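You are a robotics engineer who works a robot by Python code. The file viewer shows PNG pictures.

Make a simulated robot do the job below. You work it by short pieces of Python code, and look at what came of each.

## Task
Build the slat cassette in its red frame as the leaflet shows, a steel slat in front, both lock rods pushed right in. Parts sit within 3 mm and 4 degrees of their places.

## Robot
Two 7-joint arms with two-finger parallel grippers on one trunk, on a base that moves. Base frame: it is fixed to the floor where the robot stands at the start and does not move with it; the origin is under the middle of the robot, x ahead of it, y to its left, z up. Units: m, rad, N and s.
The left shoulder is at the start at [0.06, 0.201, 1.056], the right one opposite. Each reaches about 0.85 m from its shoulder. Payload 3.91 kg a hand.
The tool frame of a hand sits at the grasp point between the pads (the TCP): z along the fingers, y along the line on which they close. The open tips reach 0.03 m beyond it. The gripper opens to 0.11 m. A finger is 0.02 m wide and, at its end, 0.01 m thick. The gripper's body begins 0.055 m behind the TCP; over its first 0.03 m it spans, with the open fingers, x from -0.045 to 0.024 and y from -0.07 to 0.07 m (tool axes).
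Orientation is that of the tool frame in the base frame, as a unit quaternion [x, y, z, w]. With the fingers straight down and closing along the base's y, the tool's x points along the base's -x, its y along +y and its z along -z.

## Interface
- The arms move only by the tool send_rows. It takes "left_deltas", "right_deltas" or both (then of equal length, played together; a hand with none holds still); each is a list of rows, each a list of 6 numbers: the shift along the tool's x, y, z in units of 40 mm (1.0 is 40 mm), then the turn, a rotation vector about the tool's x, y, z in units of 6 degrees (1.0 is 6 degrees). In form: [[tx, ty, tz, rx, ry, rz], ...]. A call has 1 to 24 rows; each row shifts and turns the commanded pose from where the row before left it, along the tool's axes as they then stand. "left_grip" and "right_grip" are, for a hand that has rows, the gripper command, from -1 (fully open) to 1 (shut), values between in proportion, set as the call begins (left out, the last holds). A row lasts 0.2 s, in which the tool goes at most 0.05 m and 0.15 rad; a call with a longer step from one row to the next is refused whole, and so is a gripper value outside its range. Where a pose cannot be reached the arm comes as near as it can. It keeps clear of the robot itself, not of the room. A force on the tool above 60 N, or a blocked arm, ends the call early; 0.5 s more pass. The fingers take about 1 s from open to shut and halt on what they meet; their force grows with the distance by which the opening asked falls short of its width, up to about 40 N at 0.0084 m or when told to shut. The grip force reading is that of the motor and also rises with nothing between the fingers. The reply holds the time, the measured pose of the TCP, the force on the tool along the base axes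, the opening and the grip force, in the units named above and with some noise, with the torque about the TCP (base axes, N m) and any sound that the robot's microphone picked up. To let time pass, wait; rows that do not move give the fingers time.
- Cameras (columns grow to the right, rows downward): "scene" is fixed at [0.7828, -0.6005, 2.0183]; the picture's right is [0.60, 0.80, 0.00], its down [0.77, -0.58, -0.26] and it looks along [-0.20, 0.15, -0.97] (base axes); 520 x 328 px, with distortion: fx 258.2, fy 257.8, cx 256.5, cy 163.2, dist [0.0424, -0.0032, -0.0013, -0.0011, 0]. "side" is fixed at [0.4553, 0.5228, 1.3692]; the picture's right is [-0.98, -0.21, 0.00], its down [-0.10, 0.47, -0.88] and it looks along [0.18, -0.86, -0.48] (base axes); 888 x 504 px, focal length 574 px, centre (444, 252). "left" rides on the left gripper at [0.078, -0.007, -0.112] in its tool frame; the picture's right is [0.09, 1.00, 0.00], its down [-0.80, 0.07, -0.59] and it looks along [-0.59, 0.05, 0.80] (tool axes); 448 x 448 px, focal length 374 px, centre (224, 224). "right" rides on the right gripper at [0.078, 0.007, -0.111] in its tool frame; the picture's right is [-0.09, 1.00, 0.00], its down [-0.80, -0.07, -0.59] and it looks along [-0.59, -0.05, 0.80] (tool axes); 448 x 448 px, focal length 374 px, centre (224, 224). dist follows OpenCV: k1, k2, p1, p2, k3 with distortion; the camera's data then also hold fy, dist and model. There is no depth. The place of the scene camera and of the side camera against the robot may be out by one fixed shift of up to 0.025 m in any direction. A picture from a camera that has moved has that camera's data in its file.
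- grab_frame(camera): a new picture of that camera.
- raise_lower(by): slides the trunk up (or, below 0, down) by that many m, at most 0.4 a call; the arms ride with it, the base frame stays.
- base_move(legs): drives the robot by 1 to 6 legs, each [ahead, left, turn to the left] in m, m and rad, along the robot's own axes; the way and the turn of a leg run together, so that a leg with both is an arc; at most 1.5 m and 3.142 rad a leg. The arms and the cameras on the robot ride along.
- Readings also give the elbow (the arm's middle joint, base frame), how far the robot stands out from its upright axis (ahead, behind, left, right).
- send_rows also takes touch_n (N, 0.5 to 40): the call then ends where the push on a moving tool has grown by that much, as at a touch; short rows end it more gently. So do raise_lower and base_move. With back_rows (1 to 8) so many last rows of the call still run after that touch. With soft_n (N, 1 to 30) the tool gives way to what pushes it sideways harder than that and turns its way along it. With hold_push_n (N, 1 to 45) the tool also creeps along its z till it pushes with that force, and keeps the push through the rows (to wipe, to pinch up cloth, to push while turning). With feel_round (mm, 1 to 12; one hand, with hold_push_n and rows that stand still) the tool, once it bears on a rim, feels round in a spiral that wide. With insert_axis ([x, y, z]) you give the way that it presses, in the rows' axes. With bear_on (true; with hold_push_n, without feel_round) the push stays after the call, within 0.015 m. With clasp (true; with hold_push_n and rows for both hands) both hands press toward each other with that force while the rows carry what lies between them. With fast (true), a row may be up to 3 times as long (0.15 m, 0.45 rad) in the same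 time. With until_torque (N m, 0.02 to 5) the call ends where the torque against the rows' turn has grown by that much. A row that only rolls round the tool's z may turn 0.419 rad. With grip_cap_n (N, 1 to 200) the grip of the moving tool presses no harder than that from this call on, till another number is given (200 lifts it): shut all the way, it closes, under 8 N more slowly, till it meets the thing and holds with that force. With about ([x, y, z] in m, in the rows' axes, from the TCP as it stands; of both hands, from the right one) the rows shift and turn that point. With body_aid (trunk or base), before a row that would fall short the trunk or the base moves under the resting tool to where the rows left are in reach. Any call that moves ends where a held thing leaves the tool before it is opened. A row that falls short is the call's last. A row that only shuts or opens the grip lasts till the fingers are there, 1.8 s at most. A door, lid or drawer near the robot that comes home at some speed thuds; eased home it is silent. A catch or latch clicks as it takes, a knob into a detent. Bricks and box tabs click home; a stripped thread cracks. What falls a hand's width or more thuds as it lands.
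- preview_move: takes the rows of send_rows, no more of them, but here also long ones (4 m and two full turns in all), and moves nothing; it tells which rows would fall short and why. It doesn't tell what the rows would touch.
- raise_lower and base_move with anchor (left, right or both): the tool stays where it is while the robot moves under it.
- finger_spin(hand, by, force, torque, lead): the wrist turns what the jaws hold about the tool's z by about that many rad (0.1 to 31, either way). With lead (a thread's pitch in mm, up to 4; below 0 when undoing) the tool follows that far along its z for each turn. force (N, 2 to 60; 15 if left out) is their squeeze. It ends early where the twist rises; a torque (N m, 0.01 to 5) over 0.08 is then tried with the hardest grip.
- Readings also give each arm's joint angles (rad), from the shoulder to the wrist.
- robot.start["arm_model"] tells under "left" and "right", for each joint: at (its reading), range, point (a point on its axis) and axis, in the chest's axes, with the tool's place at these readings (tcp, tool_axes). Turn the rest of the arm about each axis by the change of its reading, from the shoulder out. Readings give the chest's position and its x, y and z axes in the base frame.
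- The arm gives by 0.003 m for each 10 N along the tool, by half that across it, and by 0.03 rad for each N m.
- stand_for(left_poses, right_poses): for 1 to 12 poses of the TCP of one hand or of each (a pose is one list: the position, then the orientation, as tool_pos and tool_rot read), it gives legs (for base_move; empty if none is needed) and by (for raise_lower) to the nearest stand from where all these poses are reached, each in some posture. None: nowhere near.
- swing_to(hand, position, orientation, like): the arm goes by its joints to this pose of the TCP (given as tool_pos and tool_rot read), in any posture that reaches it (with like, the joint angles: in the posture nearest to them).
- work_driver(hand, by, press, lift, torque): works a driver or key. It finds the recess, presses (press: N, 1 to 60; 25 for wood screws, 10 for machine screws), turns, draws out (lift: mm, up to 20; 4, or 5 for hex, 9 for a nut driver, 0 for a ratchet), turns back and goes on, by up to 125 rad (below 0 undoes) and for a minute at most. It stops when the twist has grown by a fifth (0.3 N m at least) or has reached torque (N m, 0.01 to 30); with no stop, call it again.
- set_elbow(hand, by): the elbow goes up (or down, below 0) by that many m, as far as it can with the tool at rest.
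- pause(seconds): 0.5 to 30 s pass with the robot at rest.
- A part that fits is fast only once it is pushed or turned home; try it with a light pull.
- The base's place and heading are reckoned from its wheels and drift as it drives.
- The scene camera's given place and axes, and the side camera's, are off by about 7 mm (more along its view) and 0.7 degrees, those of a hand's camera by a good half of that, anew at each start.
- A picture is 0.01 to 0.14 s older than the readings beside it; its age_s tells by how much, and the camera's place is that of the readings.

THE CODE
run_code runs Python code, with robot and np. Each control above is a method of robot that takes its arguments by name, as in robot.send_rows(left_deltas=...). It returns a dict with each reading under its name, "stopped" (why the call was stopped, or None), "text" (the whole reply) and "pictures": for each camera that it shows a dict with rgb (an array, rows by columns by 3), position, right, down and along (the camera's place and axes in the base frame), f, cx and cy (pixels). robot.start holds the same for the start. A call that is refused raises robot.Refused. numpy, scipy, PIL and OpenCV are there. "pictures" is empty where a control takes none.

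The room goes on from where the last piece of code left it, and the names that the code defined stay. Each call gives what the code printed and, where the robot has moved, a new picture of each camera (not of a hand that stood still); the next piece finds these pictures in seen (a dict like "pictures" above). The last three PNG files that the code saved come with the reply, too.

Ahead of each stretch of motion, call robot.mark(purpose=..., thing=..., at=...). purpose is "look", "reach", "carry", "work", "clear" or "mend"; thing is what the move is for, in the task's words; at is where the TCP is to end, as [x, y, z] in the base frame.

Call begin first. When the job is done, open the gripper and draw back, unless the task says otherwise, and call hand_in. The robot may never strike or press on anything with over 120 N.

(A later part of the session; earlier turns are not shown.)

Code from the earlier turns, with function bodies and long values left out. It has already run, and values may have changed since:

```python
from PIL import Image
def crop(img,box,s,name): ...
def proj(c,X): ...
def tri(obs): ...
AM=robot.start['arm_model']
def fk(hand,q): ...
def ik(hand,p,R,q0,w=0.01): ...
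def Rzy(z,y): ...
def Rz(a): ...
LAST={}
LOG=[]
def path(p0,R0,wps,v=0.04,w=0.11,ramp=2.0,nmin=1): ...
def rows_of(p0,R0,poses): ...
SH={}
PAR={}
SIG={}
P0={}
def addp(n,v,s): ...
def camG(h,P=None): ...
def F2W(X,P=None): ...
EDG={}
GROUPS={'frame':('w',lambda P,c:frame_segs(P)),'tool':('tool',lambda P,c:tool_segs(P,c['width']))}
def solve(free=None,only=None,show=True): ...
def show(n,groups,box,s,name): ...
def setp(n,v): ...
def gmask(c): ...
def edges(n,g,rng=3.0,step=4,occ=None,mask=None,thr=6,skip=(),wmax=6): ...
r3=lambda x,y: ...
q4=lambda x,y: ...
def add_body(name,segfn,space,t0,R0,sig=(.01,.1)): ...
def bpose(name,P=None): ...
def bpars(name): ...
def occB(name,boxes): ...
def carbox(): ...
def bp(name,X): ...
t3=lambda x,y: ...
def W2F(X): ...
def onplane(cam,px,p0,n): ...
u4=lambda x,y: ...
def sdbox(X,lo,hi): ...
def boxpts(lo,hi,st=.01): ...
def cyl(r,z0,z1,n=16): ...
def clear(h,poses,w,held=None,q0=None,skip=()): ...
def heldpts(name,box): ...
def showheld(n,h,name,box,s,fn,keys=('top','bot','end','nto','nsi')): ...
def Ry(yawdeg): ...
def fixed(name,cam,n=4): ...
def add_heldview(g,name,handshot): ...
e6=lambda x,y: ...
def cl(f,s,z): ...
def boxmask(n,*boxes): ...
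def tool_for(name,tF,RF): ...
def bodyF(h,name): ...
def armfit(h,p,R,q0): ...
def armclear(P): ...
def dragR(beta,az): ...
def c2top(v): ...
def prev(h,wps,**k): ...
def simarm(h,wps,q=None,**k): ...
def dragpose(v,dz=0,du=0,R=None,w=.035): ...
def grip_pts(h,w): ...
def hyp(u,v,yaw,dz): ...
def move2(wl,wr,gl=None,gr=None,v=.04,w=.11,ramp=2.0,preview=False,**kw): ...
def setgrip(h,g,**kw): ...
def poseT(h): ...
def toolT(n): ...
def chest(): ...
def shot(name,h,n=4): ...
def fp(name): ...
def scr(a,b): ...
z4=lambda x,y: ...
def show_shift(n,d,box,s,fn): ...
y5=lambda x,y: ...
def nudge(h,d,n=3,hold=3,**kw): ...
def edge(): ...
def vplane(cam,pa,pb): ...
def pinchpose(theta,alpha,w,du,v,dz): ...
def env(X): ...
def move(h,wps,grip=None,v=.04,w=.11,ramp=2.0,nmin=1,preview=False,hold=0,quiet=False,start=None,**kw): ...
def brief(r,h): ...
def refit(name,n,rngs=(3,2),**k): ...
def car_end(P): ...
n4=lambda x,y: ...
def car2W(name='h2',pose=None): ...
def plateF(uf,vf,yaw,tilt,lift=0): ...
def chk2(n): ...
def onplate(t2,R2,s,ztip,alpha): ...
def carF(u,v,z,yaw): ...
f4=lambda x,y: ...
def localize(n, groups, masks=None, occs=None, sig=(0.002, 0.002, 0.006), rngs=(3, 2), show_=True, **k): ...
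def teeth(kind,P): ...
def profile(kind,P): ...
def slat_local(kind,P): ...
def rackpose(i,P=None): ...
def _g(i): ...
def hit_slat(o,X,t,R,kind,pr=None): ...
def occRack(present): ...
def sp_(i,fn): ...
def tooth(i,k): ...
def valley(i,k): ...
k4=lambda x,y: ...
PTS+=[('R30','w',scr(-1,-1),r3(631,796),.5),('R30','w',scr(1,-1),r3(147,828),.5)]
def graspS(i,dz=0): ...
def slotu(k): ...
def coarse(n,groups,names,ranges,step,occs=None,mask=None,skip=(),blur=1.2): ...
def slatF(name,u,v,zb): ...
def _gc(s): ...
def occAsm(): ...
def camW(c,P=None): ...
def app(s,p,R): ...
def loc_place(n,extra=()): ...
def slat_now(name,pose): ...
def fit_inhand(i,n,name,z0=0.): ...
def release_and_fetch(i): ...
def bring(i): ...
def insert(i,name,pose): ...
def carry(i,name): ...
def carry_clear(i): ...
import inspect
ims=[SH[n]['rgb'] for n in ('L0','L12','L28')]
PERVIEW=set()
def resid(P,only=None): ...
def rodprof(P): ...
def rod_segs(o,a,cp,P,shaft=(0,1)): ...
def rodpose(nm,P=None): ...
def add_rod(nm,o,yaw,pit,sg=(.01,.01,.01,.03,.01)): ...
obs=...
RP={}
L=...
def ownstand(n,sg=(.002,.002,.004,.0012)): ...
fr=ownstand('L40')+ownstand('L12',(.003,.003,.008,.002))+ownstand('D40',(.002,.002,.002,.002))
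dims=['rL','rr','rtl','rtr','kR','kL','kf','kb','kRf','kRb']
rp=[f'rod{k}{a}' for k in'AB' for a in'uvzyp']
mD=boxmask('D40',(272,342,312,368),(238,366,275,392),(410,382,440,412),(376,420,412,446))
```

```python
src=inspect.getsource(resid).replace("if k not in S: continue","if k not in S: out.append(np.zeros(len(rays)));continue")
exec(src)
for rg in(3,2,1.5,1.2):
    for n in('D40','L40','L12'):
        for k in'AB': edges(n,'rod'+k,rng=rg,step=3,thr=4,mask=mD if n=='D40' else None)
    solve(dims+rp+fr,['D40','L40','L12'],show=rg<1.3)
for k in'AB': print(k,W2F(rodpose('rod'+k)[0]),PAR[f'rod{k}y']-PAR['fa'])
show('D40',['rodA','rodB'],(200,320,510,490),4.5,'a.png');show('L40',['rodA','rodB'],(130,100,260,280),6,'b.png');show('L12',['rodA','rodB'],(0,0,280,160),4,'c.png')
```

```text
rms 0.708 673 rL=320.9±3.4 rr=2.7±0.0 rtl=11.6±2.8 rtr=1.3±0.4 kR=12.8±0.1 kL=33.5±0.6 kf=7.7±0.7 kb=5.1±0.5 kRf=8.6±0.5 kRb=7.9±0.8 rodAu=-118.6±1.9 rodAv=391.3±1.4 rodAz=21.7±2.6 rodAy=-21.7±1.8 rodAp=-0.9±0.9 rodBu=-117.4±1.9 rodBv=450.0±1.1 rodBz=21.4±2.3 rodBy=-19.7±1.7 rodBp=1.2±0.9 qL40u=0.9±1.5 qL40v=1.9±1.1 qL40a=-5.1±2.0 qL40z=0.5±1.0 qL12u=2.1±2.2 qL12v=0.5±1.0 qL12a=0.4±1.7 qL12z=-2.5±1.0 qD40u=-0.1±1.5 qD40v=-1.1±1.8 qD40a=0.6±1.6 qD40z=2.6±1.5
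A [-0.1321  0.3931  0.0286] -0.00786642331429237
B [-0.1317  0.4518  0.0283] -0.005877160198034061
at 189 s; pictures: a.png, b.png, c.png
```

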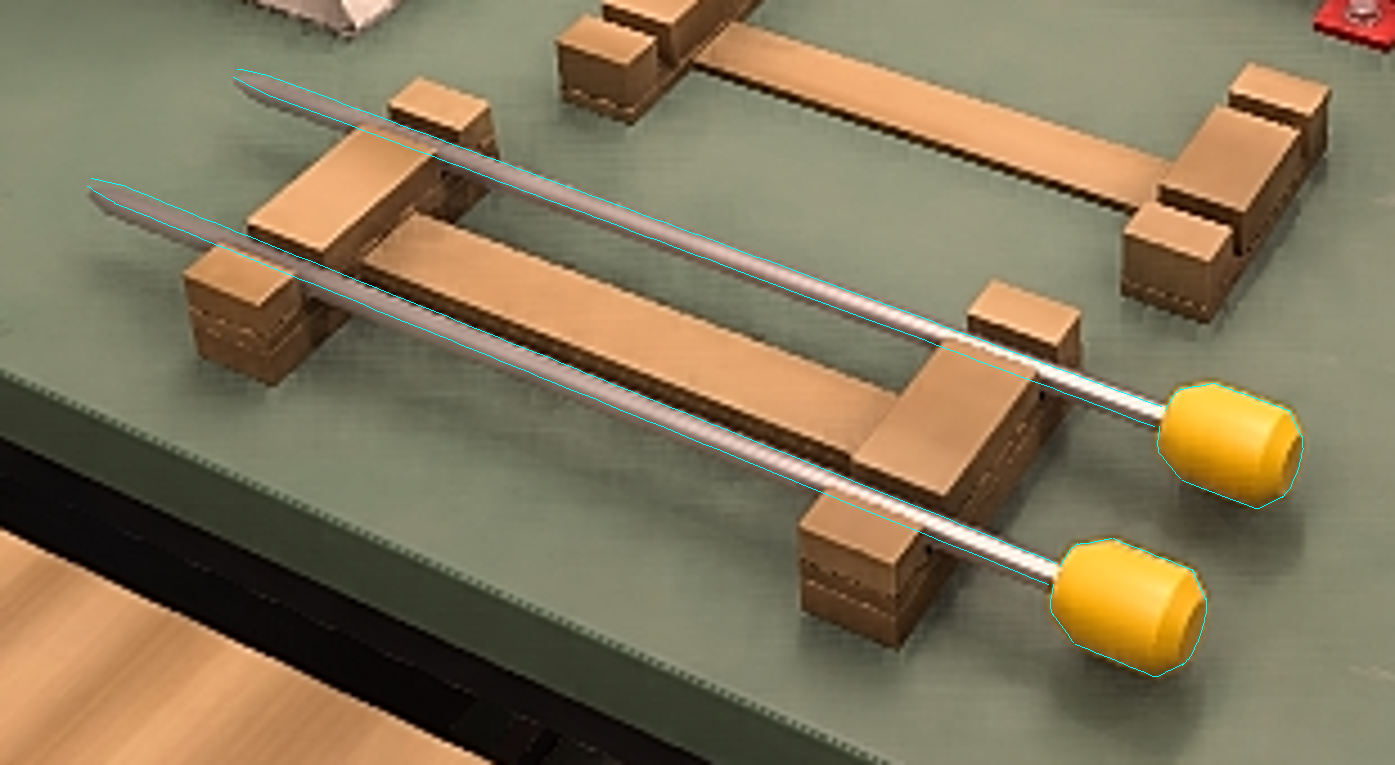

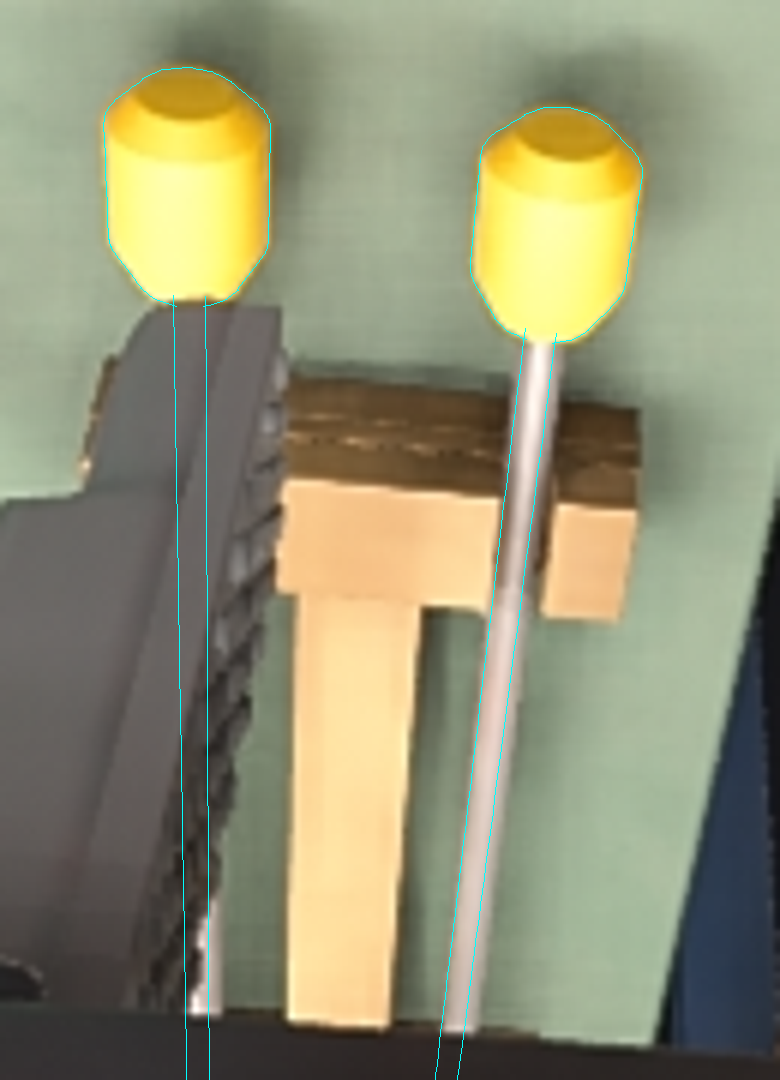

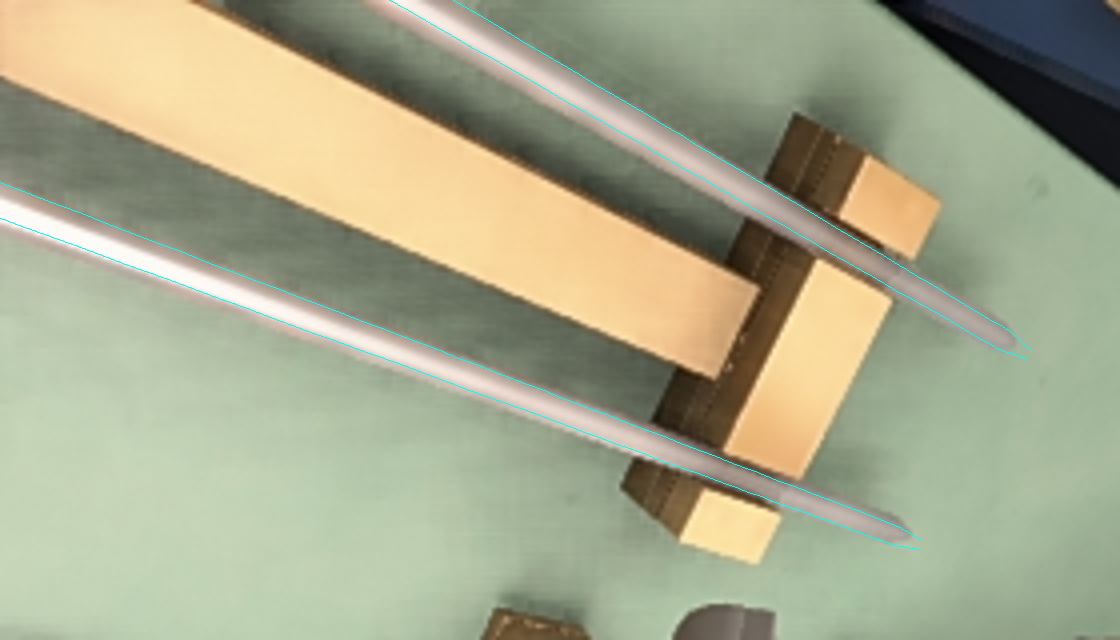

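```python
def edges_c(n,g,feat=None,**k):
    c=SH[n];o=c['rgb'];f=o.astype(float)
    ch=(f[...,0]+f[...,2]-2*f[...,1]) if feat is None else feat(f)
    c['rgb']=np.stack([ch*3,0*ch,0*ch],-1)
    try: return edges(n,g,**k)
    finally: c['rgb']=o
for k in'AB':
    GROUPS['rod'+k+'s']=GROUPS['rod'+k];PERVIEW.add('rod'+k+'s');PAR[f'rod{k}z']=.0155
    for n,u,v in obs[k]['tip']: PTS.append((n,'w',(lambda P,k=k:rodpose('rod'+k,P)[0]+rodpose('rod'+k,P)[1]*P['rL']),np.array([u,v]),.5))
setp('rr',.004);setp('rL',.323)
for k in fr: PAR[k]=P0[k]
for k in'AB':
    a=RP[k,'tip']-RP[k,'back'];a/=np.linalg.norm(a);o=RP[k,'back']+a*.0335
    PAR[f'rod{k}u'],PAR[f'rod{k}v'],PAR[f'rod{k}y']=o[0],o[1],np.arctan2(a[1],a[0]);PAR[f'rod{k}z']=.0165
for rg in(3,2,1.5,1.2):
    for n in('D40','L40','L12'):
        for k in'AB':
            edges(n,'rod'+k,rng=rg,step=3,thr=4,skip=('sh','tp'));edges_c(n,'rod'+k+'s',rng=rg,step=4,thr=4,mask=mD if n=='D40' else boxmask(n,(200,155,230,205)) if n=='L40' else boxmask(n,(160,20,240,145)),skip=('k',))
    solve(dims+rp+fr,['D40','L40','L12'],show=rg<1.3)
for k in'AB': print(k,W2F(rodpose('rod'+k)[0]),PAR[f'rod{k}y']-PAR['fa'])
show('D40',['rodA','rodB'],(200,320,510,490),4.5,'a.png');show('L40',['rodA','rodB'],(130,100,260,280),6,'b.png');show('L12',['rodA','rodB'],(0,0,280,160),4,'c.png')
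```

```text
rms 0.413 533 rL=319.0±1.7 rr=3.9±0.0 rtl=8.3±1.9 rtr=1.1±0.5 kR=12.9±0.1 kL=33.6±0.6 kf=7.7±0.6 kb=5.0±0.5 kRf=8.7±0.5 kRb=8.1±0.8 rodAu=-117.9±1.8 rodAv=389.2±1.4 rodAz=18.2±2.5 rodAy=-12.2±1.8 rodAp=0.0±0.9 rodBu=-116.7±1.7 rodBv=448.4±1.1 rodBz=17.6±2.2 rodBy=-12.9±1.7 rodBp=0.1±0.9 qL40u=0.4±1.3 qL40v=0.1±1.1 qL40a=-4.1±1.9 qL40z=-0.8±1.0 qL12u=0.2±1.8 qL12v=1.5±1.0 qL12a=-1.2±1.8 qL12z=-0.5±1.0 qD40u=-0.4±1.4 qD40v=-0.9±1.8 qD40a=0.6±1.6 qD40z=1.2±1.3
A [-0.1314  0.391   0.025 ] 0.0015831000737600576
B [-0.131   0.4503  0.0245] 0.000904175140838237
at 189 s; pictures: a.png, b.png, c.png
```

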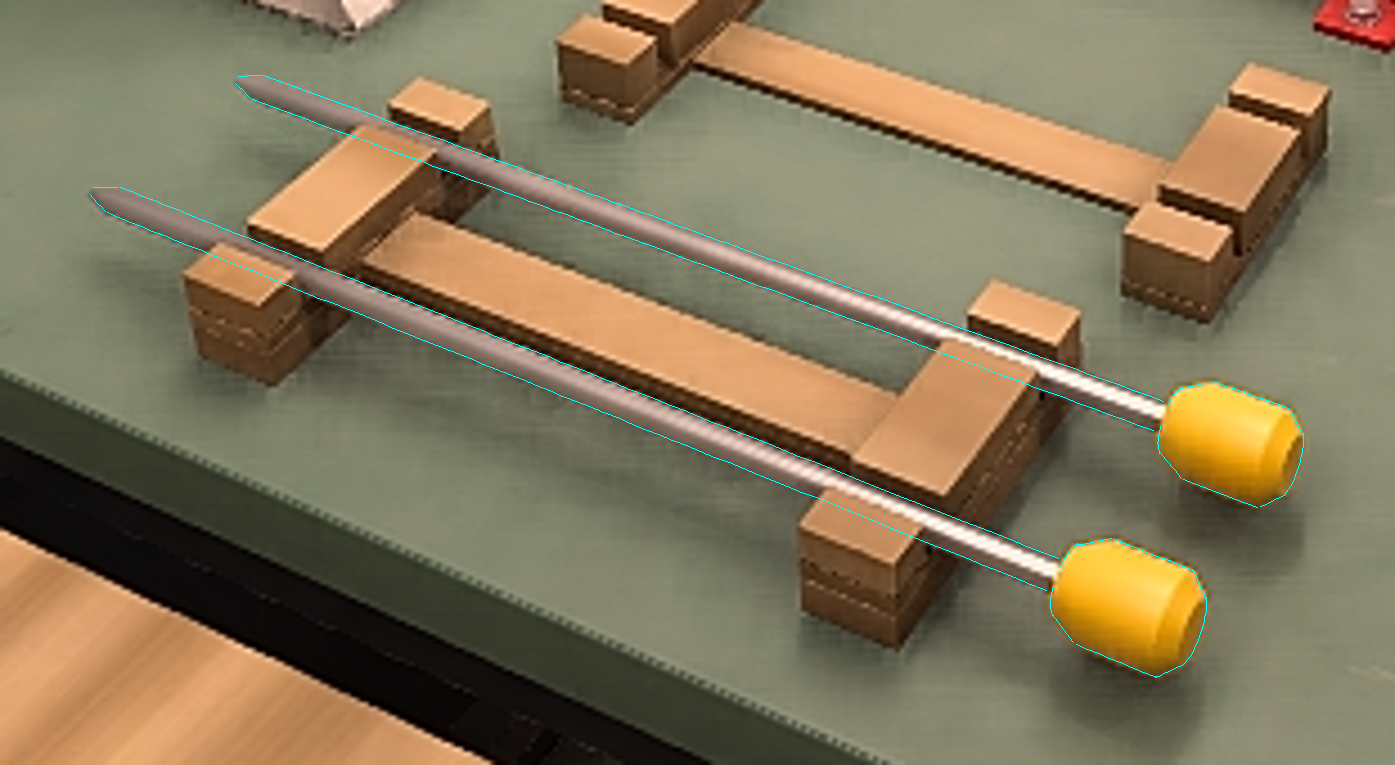

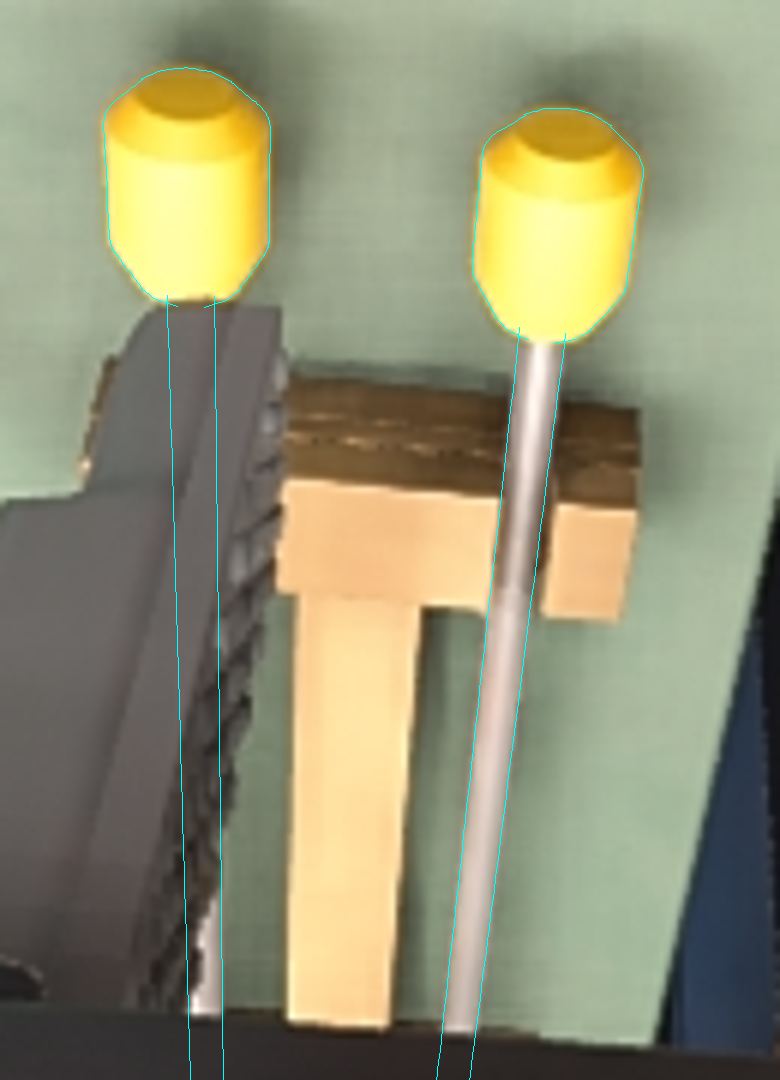

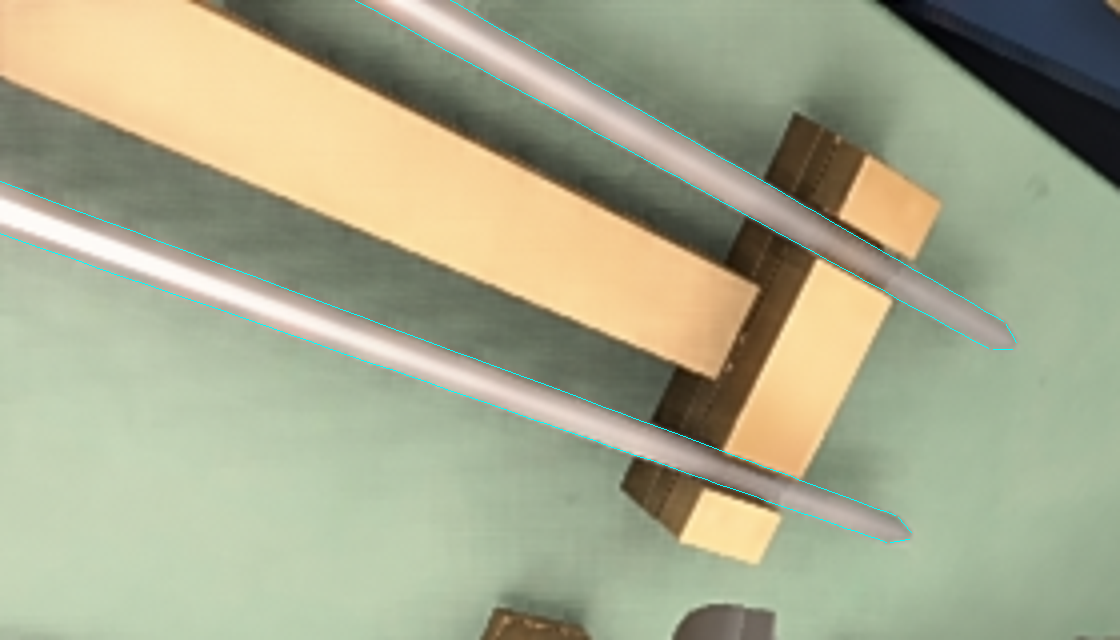

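```python
for k,v in [('rL',.320),('rr',.004),('kR',.013),('kL',.034),('kf',.008),('kb',.005),('kRf',.0085),('kRb',.008),('rtl',.009),('rtr',.001)]: setp(k,v)
def Rrod(al,yaw=0,pit=0):
    a=np.radians(al)+pit;return Rz(PAR['fa']+yaw)@Rzy([np.sin(a),0,-np.cos(a)],[0,1,0])
KC=np.array([-.002,0,.016])  # knob barrel centre in the tool
cg=camG('left');print(cg['position'])
for al in(40,44,46,48,50,52):
    a=np.array([-np.cos(np.radians(al)),0,np.sin(np.radians(al))]);o=KC+a*.018;up=np.array([-a[2],0,a[0]])
    print(al,'tip',proj(cg,o+a*.32).round(0),'knobtop',proj(cg,np.array([o-a*.008+up*.013,o-a*.029+up*.013])).round(0).tolist(),'cam height',((cg['position']-o)@up).round(4))
c=SH['L40'];m=gmask(c);print([(x,int(np.argmax(m[:,x]))) for x in(200,224,240,260)])
print(np.array(AM['left']['range']))
def simstand(h,poses,bu,bv,dz,q0):
    o,Rc=chest();o=np.array([bu,bv,o[2]+dz]);q=np.array(q0);out=[]
    for p,R in poses:
        q,e=ik(h,Rc.T@(p-o),Rc.T@R,q);out.append((q,e,fk(h,q)[2]@Rc.T+o))
    return out
print(chest())
AL=47
def toolrod(oF,al=None):
    R=Rrod(al or AL);return F2W(np.array(oF)-[.018,0,0])-R@KC,R
keys={'pickA':(-.131,.39,.025),'upA':(-.2,.37,.09),'preR':(-.485,-.122,.048),'endR':(-.154,-.122,.048),'pickB':(-.131,.45,.025),'preL':(-.485,.122,.048),'endL':(-.154,.122,.048)}
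for bu,bv,dz in[(-.88,0,0),(-.92,0,0),(-.92,-.05,0),(-.88,0,-.1),(-.85,0,-.15),(-.96,0,0)]:
    p0,R0_=poseT('left');p0=p0+[bu+.45,bv,dz];q=LAST['left_joint angles'];print('stand',bu,bv,dz)
    for k,v in keys.items():
        ps=path(p0,R0_,[toolrod(v)]);o=simstand('left',ps,bu,bv,dz,q);q=o[-1][0];p0,R0_=ps[-1]
        print('  ',k,q.round(2),round(max(x[1] for x in o),4),'elbow',o[-1][2][3].round(2))
```

```text
[ 0.0813 -0.0101 -0.1163]
40 tip [[206. 275.]] knobtop [[225.0, 232.0], [230.0, 220.0]] cam height 0.0478
44 tip [[208. 256.]] knobtop [[225.0, 230.0], [229.0, 222.0]] cam height 0.0373
46 tip [[209. 248.]] knobtop [[225.0, 230.0], [229.0, 224.0]] cam height 0.032
48 tip [[209. 239.]] knobtop [[225.0, 229.0], [229.0, 225.0]] cam height 0.0266
50 tip [[210. 230.]] knobtop [[225.0, 228.0], [229.0, 226.0]] cam height 0.0212
52 tip [[211. 221.]] knobtop [[225.0, 228.0], [229.0, 227.0]] cam height 0.0158
[(200, 264), (224, 265), (240, 266), (260, 268)]
[[-2.2515  2.2515]
 [-1.4661  2.0595]
 [-2.5656  2.5656]
 [ 0.0349  2.6529]
 [-2.8623  2.8623]
 [-2.0071  2.0071]
 [-3.002   3.002 ]]
(array([-0.4449,  0.001 ,  0.2535]), array([[ 0.9999,  0.0063,  0.0016],
       [-0.0063,  0.9999,  0.0011],
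       [-0.0015, -0.0011,  1.    ]]))
stand -0.88 0 0
   pickA [-2.22 -1.44 -1.86  1.13 -1.94  0.62  0.36] 0.0132 elbow [-0.62  0.47  0.2 ]
   upA [-2.1  -1.29 -1.79  1.47 -2.    0.79  0.58] 0.0082 elbow [-0.65  0.5   0.25]
   preR [-2.22 -1.44 -2.09  2.47 -2.73  0.91  1.63] 0.1978 elbow [-0.62  0.47  0.2 ]
   endR [-2.22 -1.44 -1.96  1.91 -2.54  0.49  1.25] 0.2776 elbow [-0.62  0.47  0.2 ]
   pickB [-2.22 -1.44 -1.83  0.95 -1.71  0.61  0.06] 0.2706 elbow [-0.62  0.47  0.2 ]
   preL [-2.22 -1.44 -2.09  2.58 -2.73  1.55  1.67] 0.0209 elbow [-0.62  0.47  0.2 ]
   endL [-2.22 -1.44 -1.91  1.71 -2.43  0.66  1.06] 0.1095 elbow [-0.62  0.47  0.2 ]
stand -0.92 0 0
   pickA [-2.22 -1.44 -1.88  1.1  -1.89  0.52  0.32] 0.0472 elbow [-0.66  0.47  0.2 ]
   upA [-2.2  -1.38 -1.7   1.29 -2.    0.84  0.44] 0.0418 elbow [-0.66  0.47  0.22]
   preR [-2.22 -1.44 -2.07  2.4  -2.7   0.86  1.58] 0.1982 elbow [-0.66  0.47  0.2 ]
   endR [-2.22 -1.44 -1.95  1.86 -2.52  0.45  1.21] 0.2971 elbow [-0.66  0.47  0.2 ]
   pickB [-2.22 -1.44 -1.86  0.94 -1.69  0.51  0.05] 0.2903 elbow [-0.66  0.47  0.2 ]
   preL [-2.22 -1.44 -2.03  2.46 -2.68  1.47  1.59] 0.0356 elbow [-0.66  0.47  0.2 ]
   endL [-2.22 -1.44 -1.9   1.64 -2.39  0.58  1.  ] 0.1339 elbow [-0.66  0.47  0.2 ]
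stand -0.92 -0.05 0
   pickA [-2.22 -1.44 -1.86  0.97 -1.72  0.51  0.1 ] 0.0412 elbow [-0.66  0.42  0.2 ]
   upA [-2.16 -1.39 -1.66  1.19 -1.89  0.82  0.25] 0.0356 elbow [-0.67  0.43  0.22]
   preR [-2.22 -1.44 -2.06  2.41 -2.7   0.97  1.59] 0.1596 elbow [-0.66  0.42  0.2 ]
   endR [-2.22 -1.44 -1.94  1.83 -2.5   0.47  1.18] 0.2602 elbow [-0.66  0.42  0.2 ]
   pickB [-2.22 -1.44 -1.85  0.81 -1.5   0.52 -0.18] 0.2537 elbow [-0.66  0.42  0.2 ]
   preL [-2.1  -1.44 -2.    2.47 -2.69  1.47  1.5 ] 0.0359 elbow [-0.69  0.44  0.2 ]
   endL [-2.22 -1.44 -1.89  1.57 -2.35  0.6   0.92] 0.1058 elbow [-0.66  0.42  0.2 ]
stand -0.88 0 -0.1
   pickA [-2.22 -1.41 -1.57  1.18 -1.97  0.88  0.28] 0.0151 elbow [-0.62  0.47  0.11]
   upA [-2.14 -1.25 -1.52  1.44 -1.92  1.06  0.44] 0.0117 elbow [-0.65  0.49  0.16]
   preR [-2.22 -1.44 -1.8   2.53 -2.49  1.01  1.5 ] 0.1992 elbow [-0.62  0.47  0.1 ]
   endR [-2.22 -1.44 -1.8   1.95 -2.44  0.55  1.15] 0.2741 elbow [-0.62  0.47  0.1 ]
   pickB [-2.22 -1.38 -1.57  1.01 -1.81  0.85  0.06] 0.2672 elbow [-0.62  0.47  0.12]
   preL [-2.22 -1.26 -1.57  2.61 -2.2   1.59  1.57] 0.0281 elbow [-0.62  0.48  0.16]
   endL [-2.22 -1.44 -1.68  1.75 -2.32  0.81  0.91] 0.1105 elbow [-0.62  0.47  0.1 ]
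stand -0.85 0 -0.15
   pickA [-2.22 -1.24 -1.63  1.24 -1.82  0.94  0.33] 0.0 elbow [-0.59  0.48  0.12]
   upA [-2.08 -1.09 -1.52  1.52 -1.76  1.06  0.48] 0.0 elbow [-0.64  0.5   0.16]
   preR [-1.62  0.8  -0.55  1.99 -0.95  0.62  1.91] 0.0838 elbow [-0.8   0.06  0.41]
   endR [-0.75  1.16 -0.28  1.01 -0.82  0.64  1.13] 0.0 elbow [-0.56  0.05  0.3 ]
   pickB [ 0.7   0.84  0.58  1.1  -0.67  0.46 -0.17] 0.0 elbow [-0.6   0.43  0.26]
   preL [ 0.19  0.13  0.86  2.6  -1.76  0.79  2.05] 0.0002 elbow [-0.75  0.33  0.41]
   endL [ 0.17  0.84  0.62  1.49 -1.68  0.72  1.23] 0.0 elbow [-0.54  0.32  0.3 ]
stand -0.96 0 0
   pickA [-2.22 -1.44 -1.89  1.07 -1.86  0.44  0.28] 0.0823 elbow [-0.7   0.47  0.2 ]
   upA [-2.22 -1.44 -1.66  1.2  -2.01  0.77  0.35] 0.0767 elbow [-0.7   0.47  0.2 ]
   preR [-2.22 -1.44 -2.04  2.32 -2.68  0.81  1.54] 0.2011 elbow [-0.7   0.47  0.2 ]
   endR [-2.22 -1.44 -1.94  1.81 -2.5   0.41  1.17] 0.3184 elbow [-0.7   0.47  0.2 ]
   pickB [-2.22 -1.44 -1.87  0.94 -1.67  0.44  0.04] 0.3118 elbow [-0.7   0.47  0.2 ]
   preL [-2.22 -1.44 -1.99  2.34 -2.64  1.37  1.51] 0.0712 elbow [-0.7   0.47  0.2 ]
   endL [-2.22 -1.44 -1.9   1.58 -2.36  0.51  0.94] 0.1605 elbow [-0.7   0.47  0.2 ]
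at 189 s; pictures: none, as the robot has not moved
```

```python
AL=46
def prevshift(h,keyposes,sh,n=24):
    p0,R0_=poseT(h);ps=[];p,R=p0,R0_;per=n//len(keyposes)
    for a,B in keyposes:
        seg=path(p,R,[(a+sh,B)],v=9,w=9,ramp=0,nmin=per)[-per:];ps+=seg;p,R=seg[-1]
    return robot.preview_move(**{h+'_deltas':rows_of(p0,R0_,ps)})['text']
for bu,bv,dz in[(-.88,0,0),(-.88,0,-.1)]:
    sh=np.array([-.445-bu,-bv,-dz])
    print(bu,bv,dz,prevshift('left',[toolrod(keys['pickA'])],sh))
    print(bu,bv,dz,prevshift('left',[toolrod(keys[k]) for k in('pickA','preR','endR','pickB','preL','endL')],sh))
last=None
for l in LOG:
    q=np.array(l.get('left_joint angles',[0]*7))
    if last is None or np.abs(q-last).max()>.3: print(l['clock'],q.round(2),np.round(l.get('left_elbow'),2));last=q
print(AM['left'])
```

```text
-0.88 0 0 every row is in reach
-0.88 0 0 left hand would fall short: row 12, 13, 14, 15, 16, 17, 18, 19, 20, 21, 22, 23, 24 (row 12: the arm would meet the other arm; short by 0.043 m and 0.0 rad; another posture of the arm reaches the last pose; with body_aid the robot looks for a place from which the rows are in reach)
-0.88 0 -0.1 every row is in reach
-0.88 0 -0.1 left hand would fall short: row 8, 11, 12, 13, 14, 15, 16, 17, 18, 19, 20, 21, 22, 23, 24 (row 8: the arm would meet the other arm; short by 0.008 m and 0.0 rad; another posture of the arm reaches the last pose; with body_aid the robot looks for a place from which the rows are in reach)
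0.0 [-0.92  0.34  0.02  1.44 -0.21  1.65  0.96] [0.12 0.23 1.39]
34.9 [-0.48 -0.24 -0.43  2.19 -1.    0.7  -0.55] [0.26 0.15 1.35]
42.0 [ 0.72  0.96  0.13  0.95  0.59  0.47 -2.91] [0.68 0.09 1.22]
49.6 [ 0.7   1.07  0.29  0.91  0.27  0.34 -2.67] [0.69 0.07 1.2 ]
56.6 [ 0.6   1.16  0.12  0.62  0.32  0.68 -2.13] [0.69 0.04 1.17]
64.5 [ 0.96  0.96  0.08  0.77  0.38  0.87 -2.12] [0.67 0.15 1.21]
67.8 [ 1.    0.74 -0.03  1.16  0.45  0.91 -1.68] [0.64 0.17 1.27]
71.9 [ 0.58  1.07 -0.28  0.65  0.17  1.12 -1.12] [0.68 0.04 1.2 ]
78.6 [-0.82  0.82 -0.68  1.73 -0.02  0.68  0.82] [ 0.41 -0.12  1.39]
87.7 [-0.8  -0.99 -0.81  2.1  -1.03  1.64  0.02] [0.41 0.39 1.21]
{'at': [-0.9238, 0.33563, 0.01815, 1.44269, -0.20979, 1.64846, 0.95574], 'range': [[-2.25147, 2.25147], [-1.46608, 2.05949], [-2.56563, 2.56563], [0.03491, 2.6529], [-2.86234, 2.86234], [-2.00713, 2.00713], [-3.00197, 3.00197]], 'point': [[0.0593, 0.1472, -0.1511], [0.0592, 0.2025, 0.0], [0.0793, 0.2104, 0.0991], [0.1261, 0.2289, 0.3303], [0.1835, 0.1476, 0.3382], [0.3056, -0.0251, 0.355], [0.3056, -0.0252, 0.285]], 'axis': [[-0.0007, 0.3439, 0.939], [0.7981, 0.566, -0.2067], [-0.1978, -0.0779, -0.9772], [0.8083, 0.5509, -0.2076], [-0.5752, 0.8142, -0.0792], [0.8167, 0.577, 0.0], [-0.0009, 0.0013, 1.0]], 'slides': [False, False, False, False, False, False, False], 'tcp': [0.3057, -0.0254, 0.15], 'tool_axes': [[-1.0, -0.0001, -0.0009], [-0.0001, 1.0, -0.0013], [0.0009, -0.0013, -1.0]]}
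at 189 s; pictures: scene, side
```

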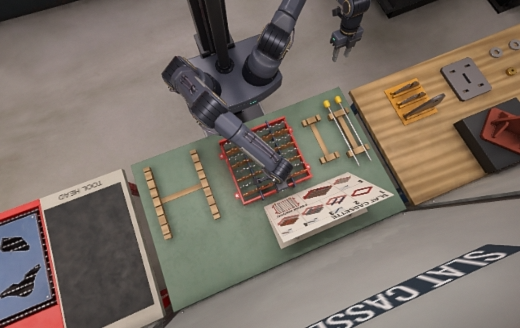

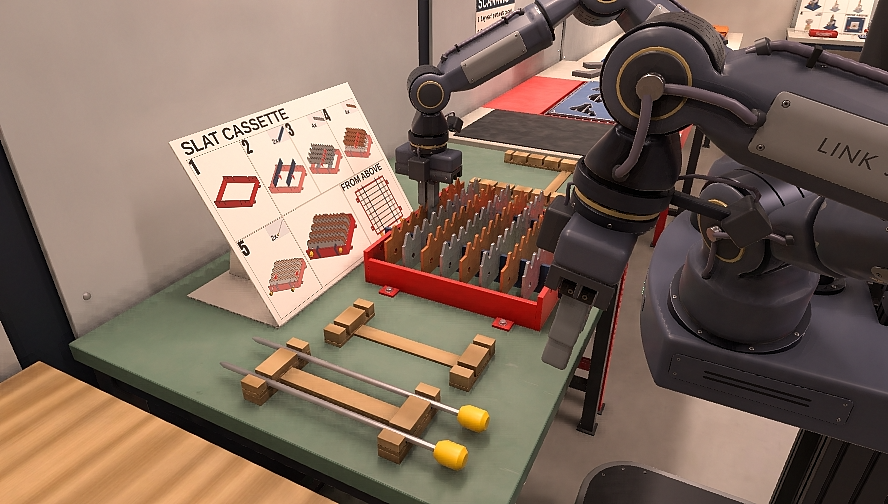

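```python
rgL=np.array(AM['left']['range'])
keys={'pickA':(-.131,.39,.025),'upA':(-.2,.37,.09),'midR':(-.47,.1,.09),'preR':(-.485,-.122,.048),'endR':(-.154,-.122,.048),'backR':(-.24,-.122,.08),'pickB':(-.131,.45,.025),'upB':(-.2,.43,.09),'preL':(-.485,.122,.048),'endL':(-.154,.122,.048)}
for bu,bv,dz in[(-.90,0,0),(-.90,-.05,0),(-.88,-.05,-.1),(-.94,-.03,0),(-.92,-.03,-.1)]:
    p0,R0_=toolrod(keys['pickA']);q=[.5,.95,0,1.0,0,.4,0];print('stand',bu,bv,dz)
    for k,v in keys.items():
        ps=path(p0,R0_,[toolrod(v)]);o=simstand('left',ps,bu,bv,dz,q);q=o[-1][0];p0,R0_=ps[-1]
        Q=np.array([x[0] for x in o]);mg=np.minimum(Q-rgL[:,0],rgL[:,1]-Q).min()
        print('  ',k,q.round(2),round(max(x[1] for x in o),4),'margin',mg.round(2),'minq6',np.abs(Q[:,5]).min().round(2),'elbow',o[-1][2][3].round(2))
```

```text
stand -0.9 0 0
   pickA [ 0.43  1.15  0.15  0.93 -0.23  0.21 -0.39] 0.0 margin 0.89 minq6 0.21 elbow [-0.56  0.37  0.34]
   upA [ 0.38  0.83  0.07  1.37 -0.21  0.08 -0.32] 0.0 margin 0.94 minq6 0.08 elbow [-0.61  0.37  0.43]
   midR [-0.62  0.7  -0.25  2.44  0.63 -0.75 -0.31] 0.0 margin 0.21 minq6 0.02 elbow [-0.66  0.17  0.54]
   preR [-1.01  1.13 -0.03  1.93  1.39 -0.81 -0.58] 0.0 margin 0.22 minq6 0.75 elbow [-0.68  0.01  0.48]
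   endR [-0.46  1.51  0.11  0.71  1.81 -0.67 -1.86] 0.0 margin 0.55 minq6 0.59 elbow [-0.54  0.07  0.32]
   backR [-0.6   1.25 -0.    1.2   1.66 -0.64 -1.46] 0.0 margin 0.58 minq6 0.64 elbow [-0.57  0.07  0.41]
   pickB [ 0.34  1.21 -0.34  0.76  0.85  0.42 -1.12] 0.0 margin 0.72 minq6 0.01 elbow [-0.54  0.34  0.33]
   upB [ 0.34  0.86 -0.19  1.25  0.88  0.26 -1.32] 0.0 margin 0.77 minq6 0.26 elbow [-0.6   0.36  0.43]
   preL [ 0.38  1.02  0.64  2.49  0.58 -1.33 -0.89] 0.0 margin 0.16 minq6 0.05 elbow [-0.57  0.36  0.38]
   endL [ 0.21  1.21  0.57  1.26  1.15 -0.62 -1.79] 0.0 margin 0.19 minq6 0.62 elbow [-0.53  0.3   0.34]
stand -0.9 -0.05 0
   pickA [ 0.53  1.19  0.25  0.8  -0.19  0.32 -0.55] 0.0 margin 0.76 minq6 0.32 elbow [-0.57  0.34  0.32]
   upA [ 0.54  0.86  0.2   1.27 -0.17  0.17 -0.48] 0.0 margin 0.81 minq6 0.17 elbow [-0.62  0.35  0.42]
   midR [-0.23  0.6  -0.06  2.5   0.49 -0.8  -0.46] 0.0 margin 0.15 minq6 0.04 elbow [-0.65  0.21  0.53]
   preR [-0.73  1.08  0.18  2.08  1.17 -1.   -0.54] 0.0 margin 0.16 minq6 0.82 elbow [-0.62  0.02  0.47]
   endR [-0.35  1.4   0.18  0.9   1.61 -0.63 -1.74] 0.0 margin 0.59 minq6 0.62 elbow [-0.53  0.06  0.35]
   backR [-0.44  1.17  0.12  1.35  1.44 -0.67 -1.37] 0.0 margin 0.68 minq6 0.63 elbow [-0.56  0.07  0.42]
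   pickB [ 0.42  1.29 -0.4   0.54  0.85  0.57 -1.07] 0.0 margin 0.51 minq6 0.0 elbow [-0.54  0.31  0.3 ]
   upB [ 0.39  0.9  -0.26  1.12  0.91  0.4  -1.34] 0.0 margin 0.58 minq6 0.4 elbow [-0.59  0.32  0.41]
   preL [ 0.72  1.    0.76  2.53  0.46 -1.25 -1.08] 0.0 margin 0.12 minq6 0.08 elbow [-0.62  0.39  0.36]
   endL [ 0.37  1.21  0.68  1.28  1.12 -0.62 -1.9 ] 0.0 margin 0.15 minq6 0.62 elbow [-0.54  0.3   0.33]
stand -0.88 -0.05 -0.1
   pickA [ 0.49  0.94  0.2   0.97 -0.17  0.39 -0.47] 0.0 margin 0.93 minq6 0.39 elbow [-0.58  0.34  0.3 ]
   upA [ 0.5   0.64  0.19  1.33 -0.16  0.33 -0.42] 0.0 margin 0.97 minq6 0.33 elbow [-0.64  0.33  0.38]
   midR [-1.56  0.43 -1.34  2.51  0.51 -0.2  -0.3 ] 0.0 margin 0.14 minq6 0.02 elbow [-0.82  0.13  0.49]
   preR [-1.89  1.26 -1.13  2.13  0.94  0.23  0.2 ] 0.0 margin 0.15 minq6 0.01 elbow [-0.92 -0.1   0.36]
   endR [-0.95  1.48 -1.18  1.03  0.81  0.5   0.14] 0.0 margin 0.39 minq6 0.18 elbow [-0.63 -0.1   0.28]
   backR [-1.2   1.32 -1.16  1.41  0.81  0.41  0.07] 0.0 margin 0.6 minq6 0.41 elbow [-0.7  -0.11  0.34]
   pickB [ 0.41  1.01 -0.21  0.76  0.53  0.57 -0.93] 0.0 margin 0.73 minq6 0.06 elbow [-0.56  0.32  0.28]
   upB [ 0.37  0.68 -0.19  1.18  0.53  0.48 -1.  ] 0.0 margin 0.77 minq6 0.48 elbow [-0.62  0.31  0.37]
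   preL [ 0.18  0.26  0.42  2.61  0.8  -0.69 -0.85] 0.0 margin 0.04 minq6 0.03 elbow [-0.73  0.28  0.45]
   endL [ 0.09  0.87  0.28  1.39  1.62 -0.44 -1.99] 0.0 margin 0.07 minq6 0.41 elbow [-0.56  0.25  0.35]
stand -0.94 -0.03 0
   pickA [ 0.43  1.33  0.16  0.52 -0.11  0.45 -0.54] 0.0 margin 0.48 minq6 0.45 elbow [-0.58  0.33  0.28]
   upA [ 0.42  0.94  0.1   1.11 -0.1   0.23 -0.46] 0.0 margin 0.55 minq6 0.23 elbow [-0.63  0.34  0.4 ]
   midR [-0.43  0.66 -0.23  2.35  0.52 -0.67 -0.4 ] 0.0 margin 0.3 minq6 0.01 elbow [-0.69  0.18  0.53]
   preR [-0.88  1.1  -0.05  1.94  1.26 -0.78 -0.6 ] 0.0 margin 0.31 minq6 0.68 elbow [-0.69  0.01  0.48]
   endR [-0.38  1.58  0.2   0.51  1.86 -0.68 -2.09] 0.0 margin 0.47 minq6 0.56 elbow [-0.57  0.05  0.29]
   backR [-0.49  1.27  0.04  1.11  1.67 -0.61 -1.59] 0.0 margin 0.52 minq6 0.61 elbow [-0.6   0.06  0.4 ]
   pickB [ 0.69  1.41  1.01  0.66  1.57 -0.48 -2.97] 0.039 margin 0.03 minq6 0.16 elbow [-0.62  0.39  0.23]
   upB [ 0.89  1.24  1.18  1.02  1.57 -0.64 -2.97] 0.036 margin 0.03 minq6 0.49 elbow [-0.68  0.44  0.27]
   preL [ 0.91  1.39  1.12  2.4   0.52 -1.46 -1.56] 0.006 margin 0.03 minq6 0.61 elbow [-0.67  0.44  0.22]
   endL [ 0.43  1.52  1.2   1.05  0.93 -0.87 -2.27] 0.0 margin 0.29 minq6 0.87 elbow [-0.57  0.31  0.22]
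stand -0.92 -0.03 -0.1
   pickA [ 0.39  1.06  0.13  0.75 -0.15  0.48 -0.44] 0.0 margin 0.72 minq6 0.48 elbow [-0.59  0.33  0.27]
   upA [ 0.37  0.73  0.1   1.19 -0.15  0.37 -0.37] 0.0 margin 0.76 minq6 0.37 elbow [-0.65  0.33  0.36]
   midR [-1.39  0.55 -1.18  2.37  0.31 -0.15 -0.04] 0.0 margin 0.28 minq6 0.01 elbow [-0.83  0.11  0.48]
   preR [-1.75  1.25 -1.08  1.99  0.7   0.21  0.39] 0.0 margin 0.28 minq6 0.03 elbow [-0.92 -0.09  0.36]
   endR [-0.8   1.53 -1.13  0.71  0.58  0.62  0.37] 0.0 margin 0.53 minq6 0.2 elbow [-0.62 -0.05  0.25]
   backR [-1.08  1.35 -1.09  1.19  0.59  0.47  0.28] 0.0 margin 0.55 minq6 0.47 elbow [-0.71 -0.08  0.32]
   pickB [ 0.37  1.15 -0.24  0.5   0.44  0.66 -0.76] 0.0 margin 0.47 minq6 0.16 elbow [-0.57  0.32  0.24]
   upB [ 0.31  0.78 -0.21  1.04  0.44  0.51 -0.85] 0.0 margin 0.53 minq6 0.51 elbow [-0.63  0.32  0.35]
   preL [-0.26  0.34 -0.    2.47  0.81 -0.6  -0.78] 0.0 margin 0.18 minq6 0.01 elbow [-0.75  0.25  0.46]
   endL [-0.04  0.97  0.12  1.18  1.94 -0.41 -2.23] 0.0 margin 0.21 minq6 0.17 elbow [-0.58  0.23  0.34]
at 189 s; pictures: none, as the robot has not moved
```

```python
keys={'pickA':(-.131,.39,.025),'upA':(-.2,.37,.09),'midR':(-.47,.1,.09),'preR':(-.485,-.122,.048),'endR':(-.154,-.122,.048),'backR':(-.24,-.122,.08),'pickB':(-.131,.45,.025),'upB':(-.2,.43,.09),'preL':(-.485,.122,.048),'endL':(-.154,.122,.048)}
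for bu,bv,dz in[(-.88,0,-.2),(-.88,0,-.3),(-.85,0,-.3),(-.88,0.04,-.25),(-.86,0,-.4)]:
    p0,R0_=toolrod(keys['pickA']);q=[.5,.75,0.2,1.0,0,.6,0];print('stand',bu,bv,dz)
    for k,v in keys.items():
        ps=path(p0,R0_,[toolrod(v)]);o=simstand('left',ps,bu,bv,dz,q);q=o[-1][0];p0,R0_=ps[-1]
        Q=np.array([x[0] for x in o]);mg=np.minimum(Q-rgL[:,0],rgL[:,1]-Q).min()
        print('  ',k,q.round(2),round(max(x[1] for x in o),4),'margin',mg.round(2),'minq6',np.abs(Q[:,5]).min().round(2),'minq2',np.abs(Q[:,1]).min().round(2),'dq',(np.abs(np.diff(Q,axis=0)).max() if len(Q)>1 else np.float64(0)).round(2),'elbow',o[-1][2][3].round(2))
```

```text
stand -0.88 0 -0.2
   pickA [ 0.33  0.77  0.14  1.01 -0.27  0.51 -0.26] 0.0 margin 0.98 minq6 0.51 minq2 0.77 dq 0.0 elbow [-0.59  0.36  0.25]
   upA [ 0.29  0.49  0.12  1.3  -0.27  0.51 -0.19] 0.0 margin 1.01 minq6 0.5 minq2 0.49 dq 0.09 elbow [-0.67  0.35  0.32]
   midR [-0.57 -0.01  0.13  2.27 -1.21  0.76  1.42] 0.0 margin 0.38 minq6 0.35 minq2 0.01 dq 0.24 elbow [-0.82  0.32  0.37]
   preR [-0.93  0.64  0.26  1.88 -1.29  1.07  1.91] 0.0 margin 0.38 minq6 0.77 minq2 0.02 dq 0.12 elbow [-0.7   0.14  0.36]
   endR [-0.52  1.19  0.27  0.74 -1.19  0.94  1.01] 0.0 margin 0.7 minq6 0.9 minq2 0.65 dq 0.18 elbow [-0.55  0.1   0.22]
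   backR [-0.6   0.94  0.24  1.14 -1.23  0.96  1.25] 0.0 margin 0.75 minq6 0.94 minq2 0.94 dq 0.13 elbow [-0.59  0.13  0.29]
   pickB [ 0.63  0.9   0.7   0.85 -0.75  0.69 -0.17] 0.0 margin 0.82 minq6 0.5 minq2 0.64 dq 0.15 elbow [-0.6   0.42  0.2 ]
   upB [ 0.75  0.62  0.74  1.17 -0.7   0.67 -0.08] 0.0 margin 0.85 minq6 0.67 minq2 0.62 dq 0.11 elbow [-0.67  0.42  0.27]
   preL [ 0.26 -0.02  0.86  2.42 -1.4   0.64  1.6 ] 0.0 margin 0.23 minq6 0.33 minq2 0.01 dq 0.22 elbow [-0.83  0.32  0.37]
   endL [ 0.15  0.86  0.69  1.28 -1.48  0.82  0.95] 0.0 margin 0.25 minq6 0.65 minq2 0.01 dq 0.15 elbow [-0.57  0.31  0.25]
stand -0.88 0 -0.3
   pickA [ 0.26  0.72  0.14  0.81 -0.26  0.77 -0.25] 0.0 margin 0.78 minq6 0.77 minq2 0.72 dq 0.0 elbow [-0.6   0.34  0.17]
   upA [ 0.22  0.45  0.13  1.06 -0.28  0.8  -0.18] 0.0 margin 0.8 minq6 0.77 minq2 0.45 dq 0.09 elbow [-0.68  0.34  0.23]
   midR [-0.28 -0.11  0.48  2.01 -0.87  0.96  1.03] 0.0 margin 0.64 minq6 0.68 minq2 0.01 dq 0.15 elbow [-0.86  0.33  0.26]
   preR [-0.75  0.56  0.58  1.69 -1.22  1.33  1.66] 0.0 margin 0.64 minq6 0.98 minq2 0.01 dq 0.14 elbow [-0.69  0.19  0.26]
   endR [-0.56  1.22  0.51  0.4  -1.27  1.2   0.76] 0.0 margin 0.37 minq6 1.16 minq2 0.57 dq 0.22 elbow [-0.55  0.08  0.12]
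   backR [-0.56  0.93  0.5   0.89 -1.28  1.22  1.03] 0.0 margin 0.43 minq6 1.19 minq2 0.93 dq 0.15 elbow [-0.59  0.13  0.19]
   pickB [ 0.54  0.86  0.81  0.61 -0.8   0.96 -0.21] 0.0 margin 0.58 minq6 0.8 minq2 0.6 dq 0.13 elbow [-0.6   0.4   0.11]
   upB [ 0.67  0.59  0.85  0.92 -0.73  0.96 -0.11] 0.0 margin 0.62 minq6 0.95 minq2 0.59 dq 0.1 elbow [-0.67  0.41  0.18]
   preL [ 0.65 -0.47  1.05  2.18 -0.31  0.58  0.54] 0.0 margin 0.47 minq6 0.55 minq2 0.03 dq 0.17 elbow [-0.94  0.22  0.27]
   endL [ 2.22 -1.14  1.57  1.17  1.14  0.83 -0.43] 0.0136 margin 0.03 minq6 0.48 minq2 0.36 dq 0.58 elbow [-0.63  0.02  0.17]
stand -0.85 0 -0.3
   pickA [ 0.29  0.61  0.16  1.   -0.27  0.7  -0.23] 0.0 margin 0.96 minq6 0.7 minq2 0.61 dq 0.0 elbow [-0.6   0.35  0.19]
   upA [ 0.26  0.35  0.16  1.2  -0.28  0.76 -0.17] 0.0 margin 0.98 minq6 0.7 minq2 0.35 dq 0.08 elbow [-0.68  0.34  0.24]
   midR [-0.12 -0.21  0.66  2.06 -0.78  0.96  1.01] 0.0 margin 0.59 minq6 0.67 minq2 0.03 dq 0.13 elbow [-0.86  0.32  0.26]
   preR [-0.68  0.59  0.76  1.74 -1.26  1.45  1.74] 0.0 margin 0.56 minq6 0.98 minq2 0.06 dq 0.18 elbow [-0.64  0.19  0.26]
   endR [-0.5   1.12  0.63  0.67 -1.41  1.21  0.93] 0.0 margin 0.57 minq6 1.21 minq2 0.59 dq 0.17 elbow [-0.52  0.12  0.14]
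   backR [-0.5   0.9   0.65  1.03 -1.39  1.29  1.14] 0.0 margin 0.68 minq6 1.22 minq2 0.9 dq 0.12 elbow [-0.56  0.15  0.2 ]
   pickB [ 0.68  0.78  0.94  0.83 -0.88  0.92 -0.12] 0.0 margin 0.73 minq6 0.8 minq2 0.55 dq 0.12 elbow [-0.6   0.43  0.13]
   upB [ 0.84  0.54  1.02  1.07 -0.78  0.94 -0.05] 0.0 margin 0.82 minq6 0.92 minq2 0.54 dq 0.08 elbow [-0.67  0.42  0.18]
   preL [ 0.67 -0.7   0.98  2.23  0.08  0.61  0.19] 0.0 margin 0.42 minq6 0.53 minq2 0.07 dq 0.2 elbow [-0.96  0.17  0.24]
   endL [ 2.22 -0.9   1.9   1.23  0.68  0.69 -0.26] 0.0 margin 0.03 minq6 0.47 minq2 0.52 dq 0.23 elbow [-0.63  0.08  0.22]
stand -0.88 0.04 -0.25
   pickA [ 0.2   0.71  0.09  1.01 -0.31  0.59 -0.14] 0.0 margin 0.97 minq6 0.59 minq2 0.71 dq 0.0 elbow [-0.6   0.37  0.23]
   upA [ 0.14  0.45  0.06  1.26 -0.34  0.62 -0.06] 0.0 margin 1.0 minq6 0.59 minq2 0.45 dq 0.09 elbow [-0.67  0.37  0.28]
   midR [-0.61  0.04  0.25  2.1  -1.06  0.94  1.34] 0.0 margin 0.55 minq6 0.53 minq2 0.02 dq 0.17 elbow [-0.81  0.35  0.32]
   preR [-0.96  0.68  0.31  1.67 -1.2   1.2   1.75] 0.0 margin 0.56 minq6 0.95 minq2 0.06 dq 0.11 elbow [-0.7   0.17  0.31]
   endR [-0.63  1.34  0.33  0.32 -1.13  1.13  0.8 ] 0.0 margin 0.29 minq6 1.05 minq2 0.68 dq 0.24 elbow [-0.56  0.08  0.14]
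   backR [-0.67  1.02  0.3   0.88 -1.18  1.12  1.11] 0.0 margin 0.37 minq6 1.11 minq2 1.02 dq 0.18 elbow [-0.59  0.13  0.23]
   pickB [ 0.53  0.81  0.63  0.88 -0.73  0.74 -0.09] 0.0 margin 0.84 minq6 0.63 minq2 0.62 dq 0.13 elbow [-0.61  0.44  0.18]
   upB [ 0.61  0.54  0.67  1.15 -0.67  0.75 -0.01] 0.0 margin 0.87 minq6 0.73 minq2 0.54 dq 0.09 elbow [-0.68  0.43  0.24]
   preL [ 0.16 -0.    0.96  2.26 -1.16  0.83  1.46] 0.0 margin 0.39 minq6 0.51 minq2 0.0 dq 0.16 elbow [-0.82  0.36  0.32]
   endL [ 0.04  0.87  0.74  1.15 -1.43  0.95  0.89] 0.0 margin 0.41 minq6 0.84 minq2 0.03 dq 0.16 elbow [-0.56  0.32  0.2 ]
stand -0.86 0 -0.4
   pickA [ 0.18  0.68  0.12  0.57 -0.26  1.06 -0.25] 0.0 margin 0.53 minq6 1.06 minq2 0.68 dq 0.0 elbow [-0.59  0.33  0.09]
   upA [ 0.13  0.44  0.11  0.77 -0.28  1.11 -0.19] 0.0 margin 0.56 minq6 1.06 minq2 0.44 dq 0.08 elbow [-0.66  0.32  0.13]
   midR [-0.31 -0.13  0.55  1.72 -0.76  1.25  0.85] 0.0 margin 0.75 minq6 0.99 minq2 0.01 dq 0.16 elbow [-0.84  0.33  0.16]
   preR [-0.79  0.51  0.67  1.45 -1.15  1.55  1.45] 0.0 margin 0.45 minq6 1.26 minq2 0.04 dq 0.13 elbow [-0.68  0.19  0.17]
   endR [-0.7   1.23  0.56  0.06 -1.28  1.35  0.54] 0.0119 margin 0.03 minq6 1.35 minq2 0.52 dq 0.31 elbow [-0.56  0.05  0.03]
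   backR [-0.69  0.95  0.55  0.54 -1.27  1.45  0.8 ] 0.0092 margin 0.03 minq6 1.37 minq2 0.95 dq 0.31 elbow [-0.59  0.1   0.1 ]
   pickB [ 0.35  0.85  0.78  0.23 -0.8   1.27 -0.33] 0.0 margin 0.2 minq6 1.05 minq2 0.55 dq 0.19 elbow [-0.56  0.36  0.03]
   upB [ 0.49  0.58  0.83  0.58 -0.73  1.27 -0.19] 0.0 margin 0.26 minq6 1.24 minq2 0.58 dq 0.12 elbow [-0.64  0.38  0.09]
   preL [ 0.57 -0.57  0.93  1.9  -0.13  0.92  0.32] 0.0 margin 0.62 minq6 0.86 minq2 0.02 dq 0.2 elbow [-0.95  0.21  0.15]
   endL [ 2.22 -0.99  1.57  0.96  0.91  1.02 -0.26] 0.0109 margin 0.03 minq6 0.79 minq2 0.38 dq 0.65 elbow [-0.63  0.05  0.11]
at 189 s; pictures: none, as the robot has not moved
```

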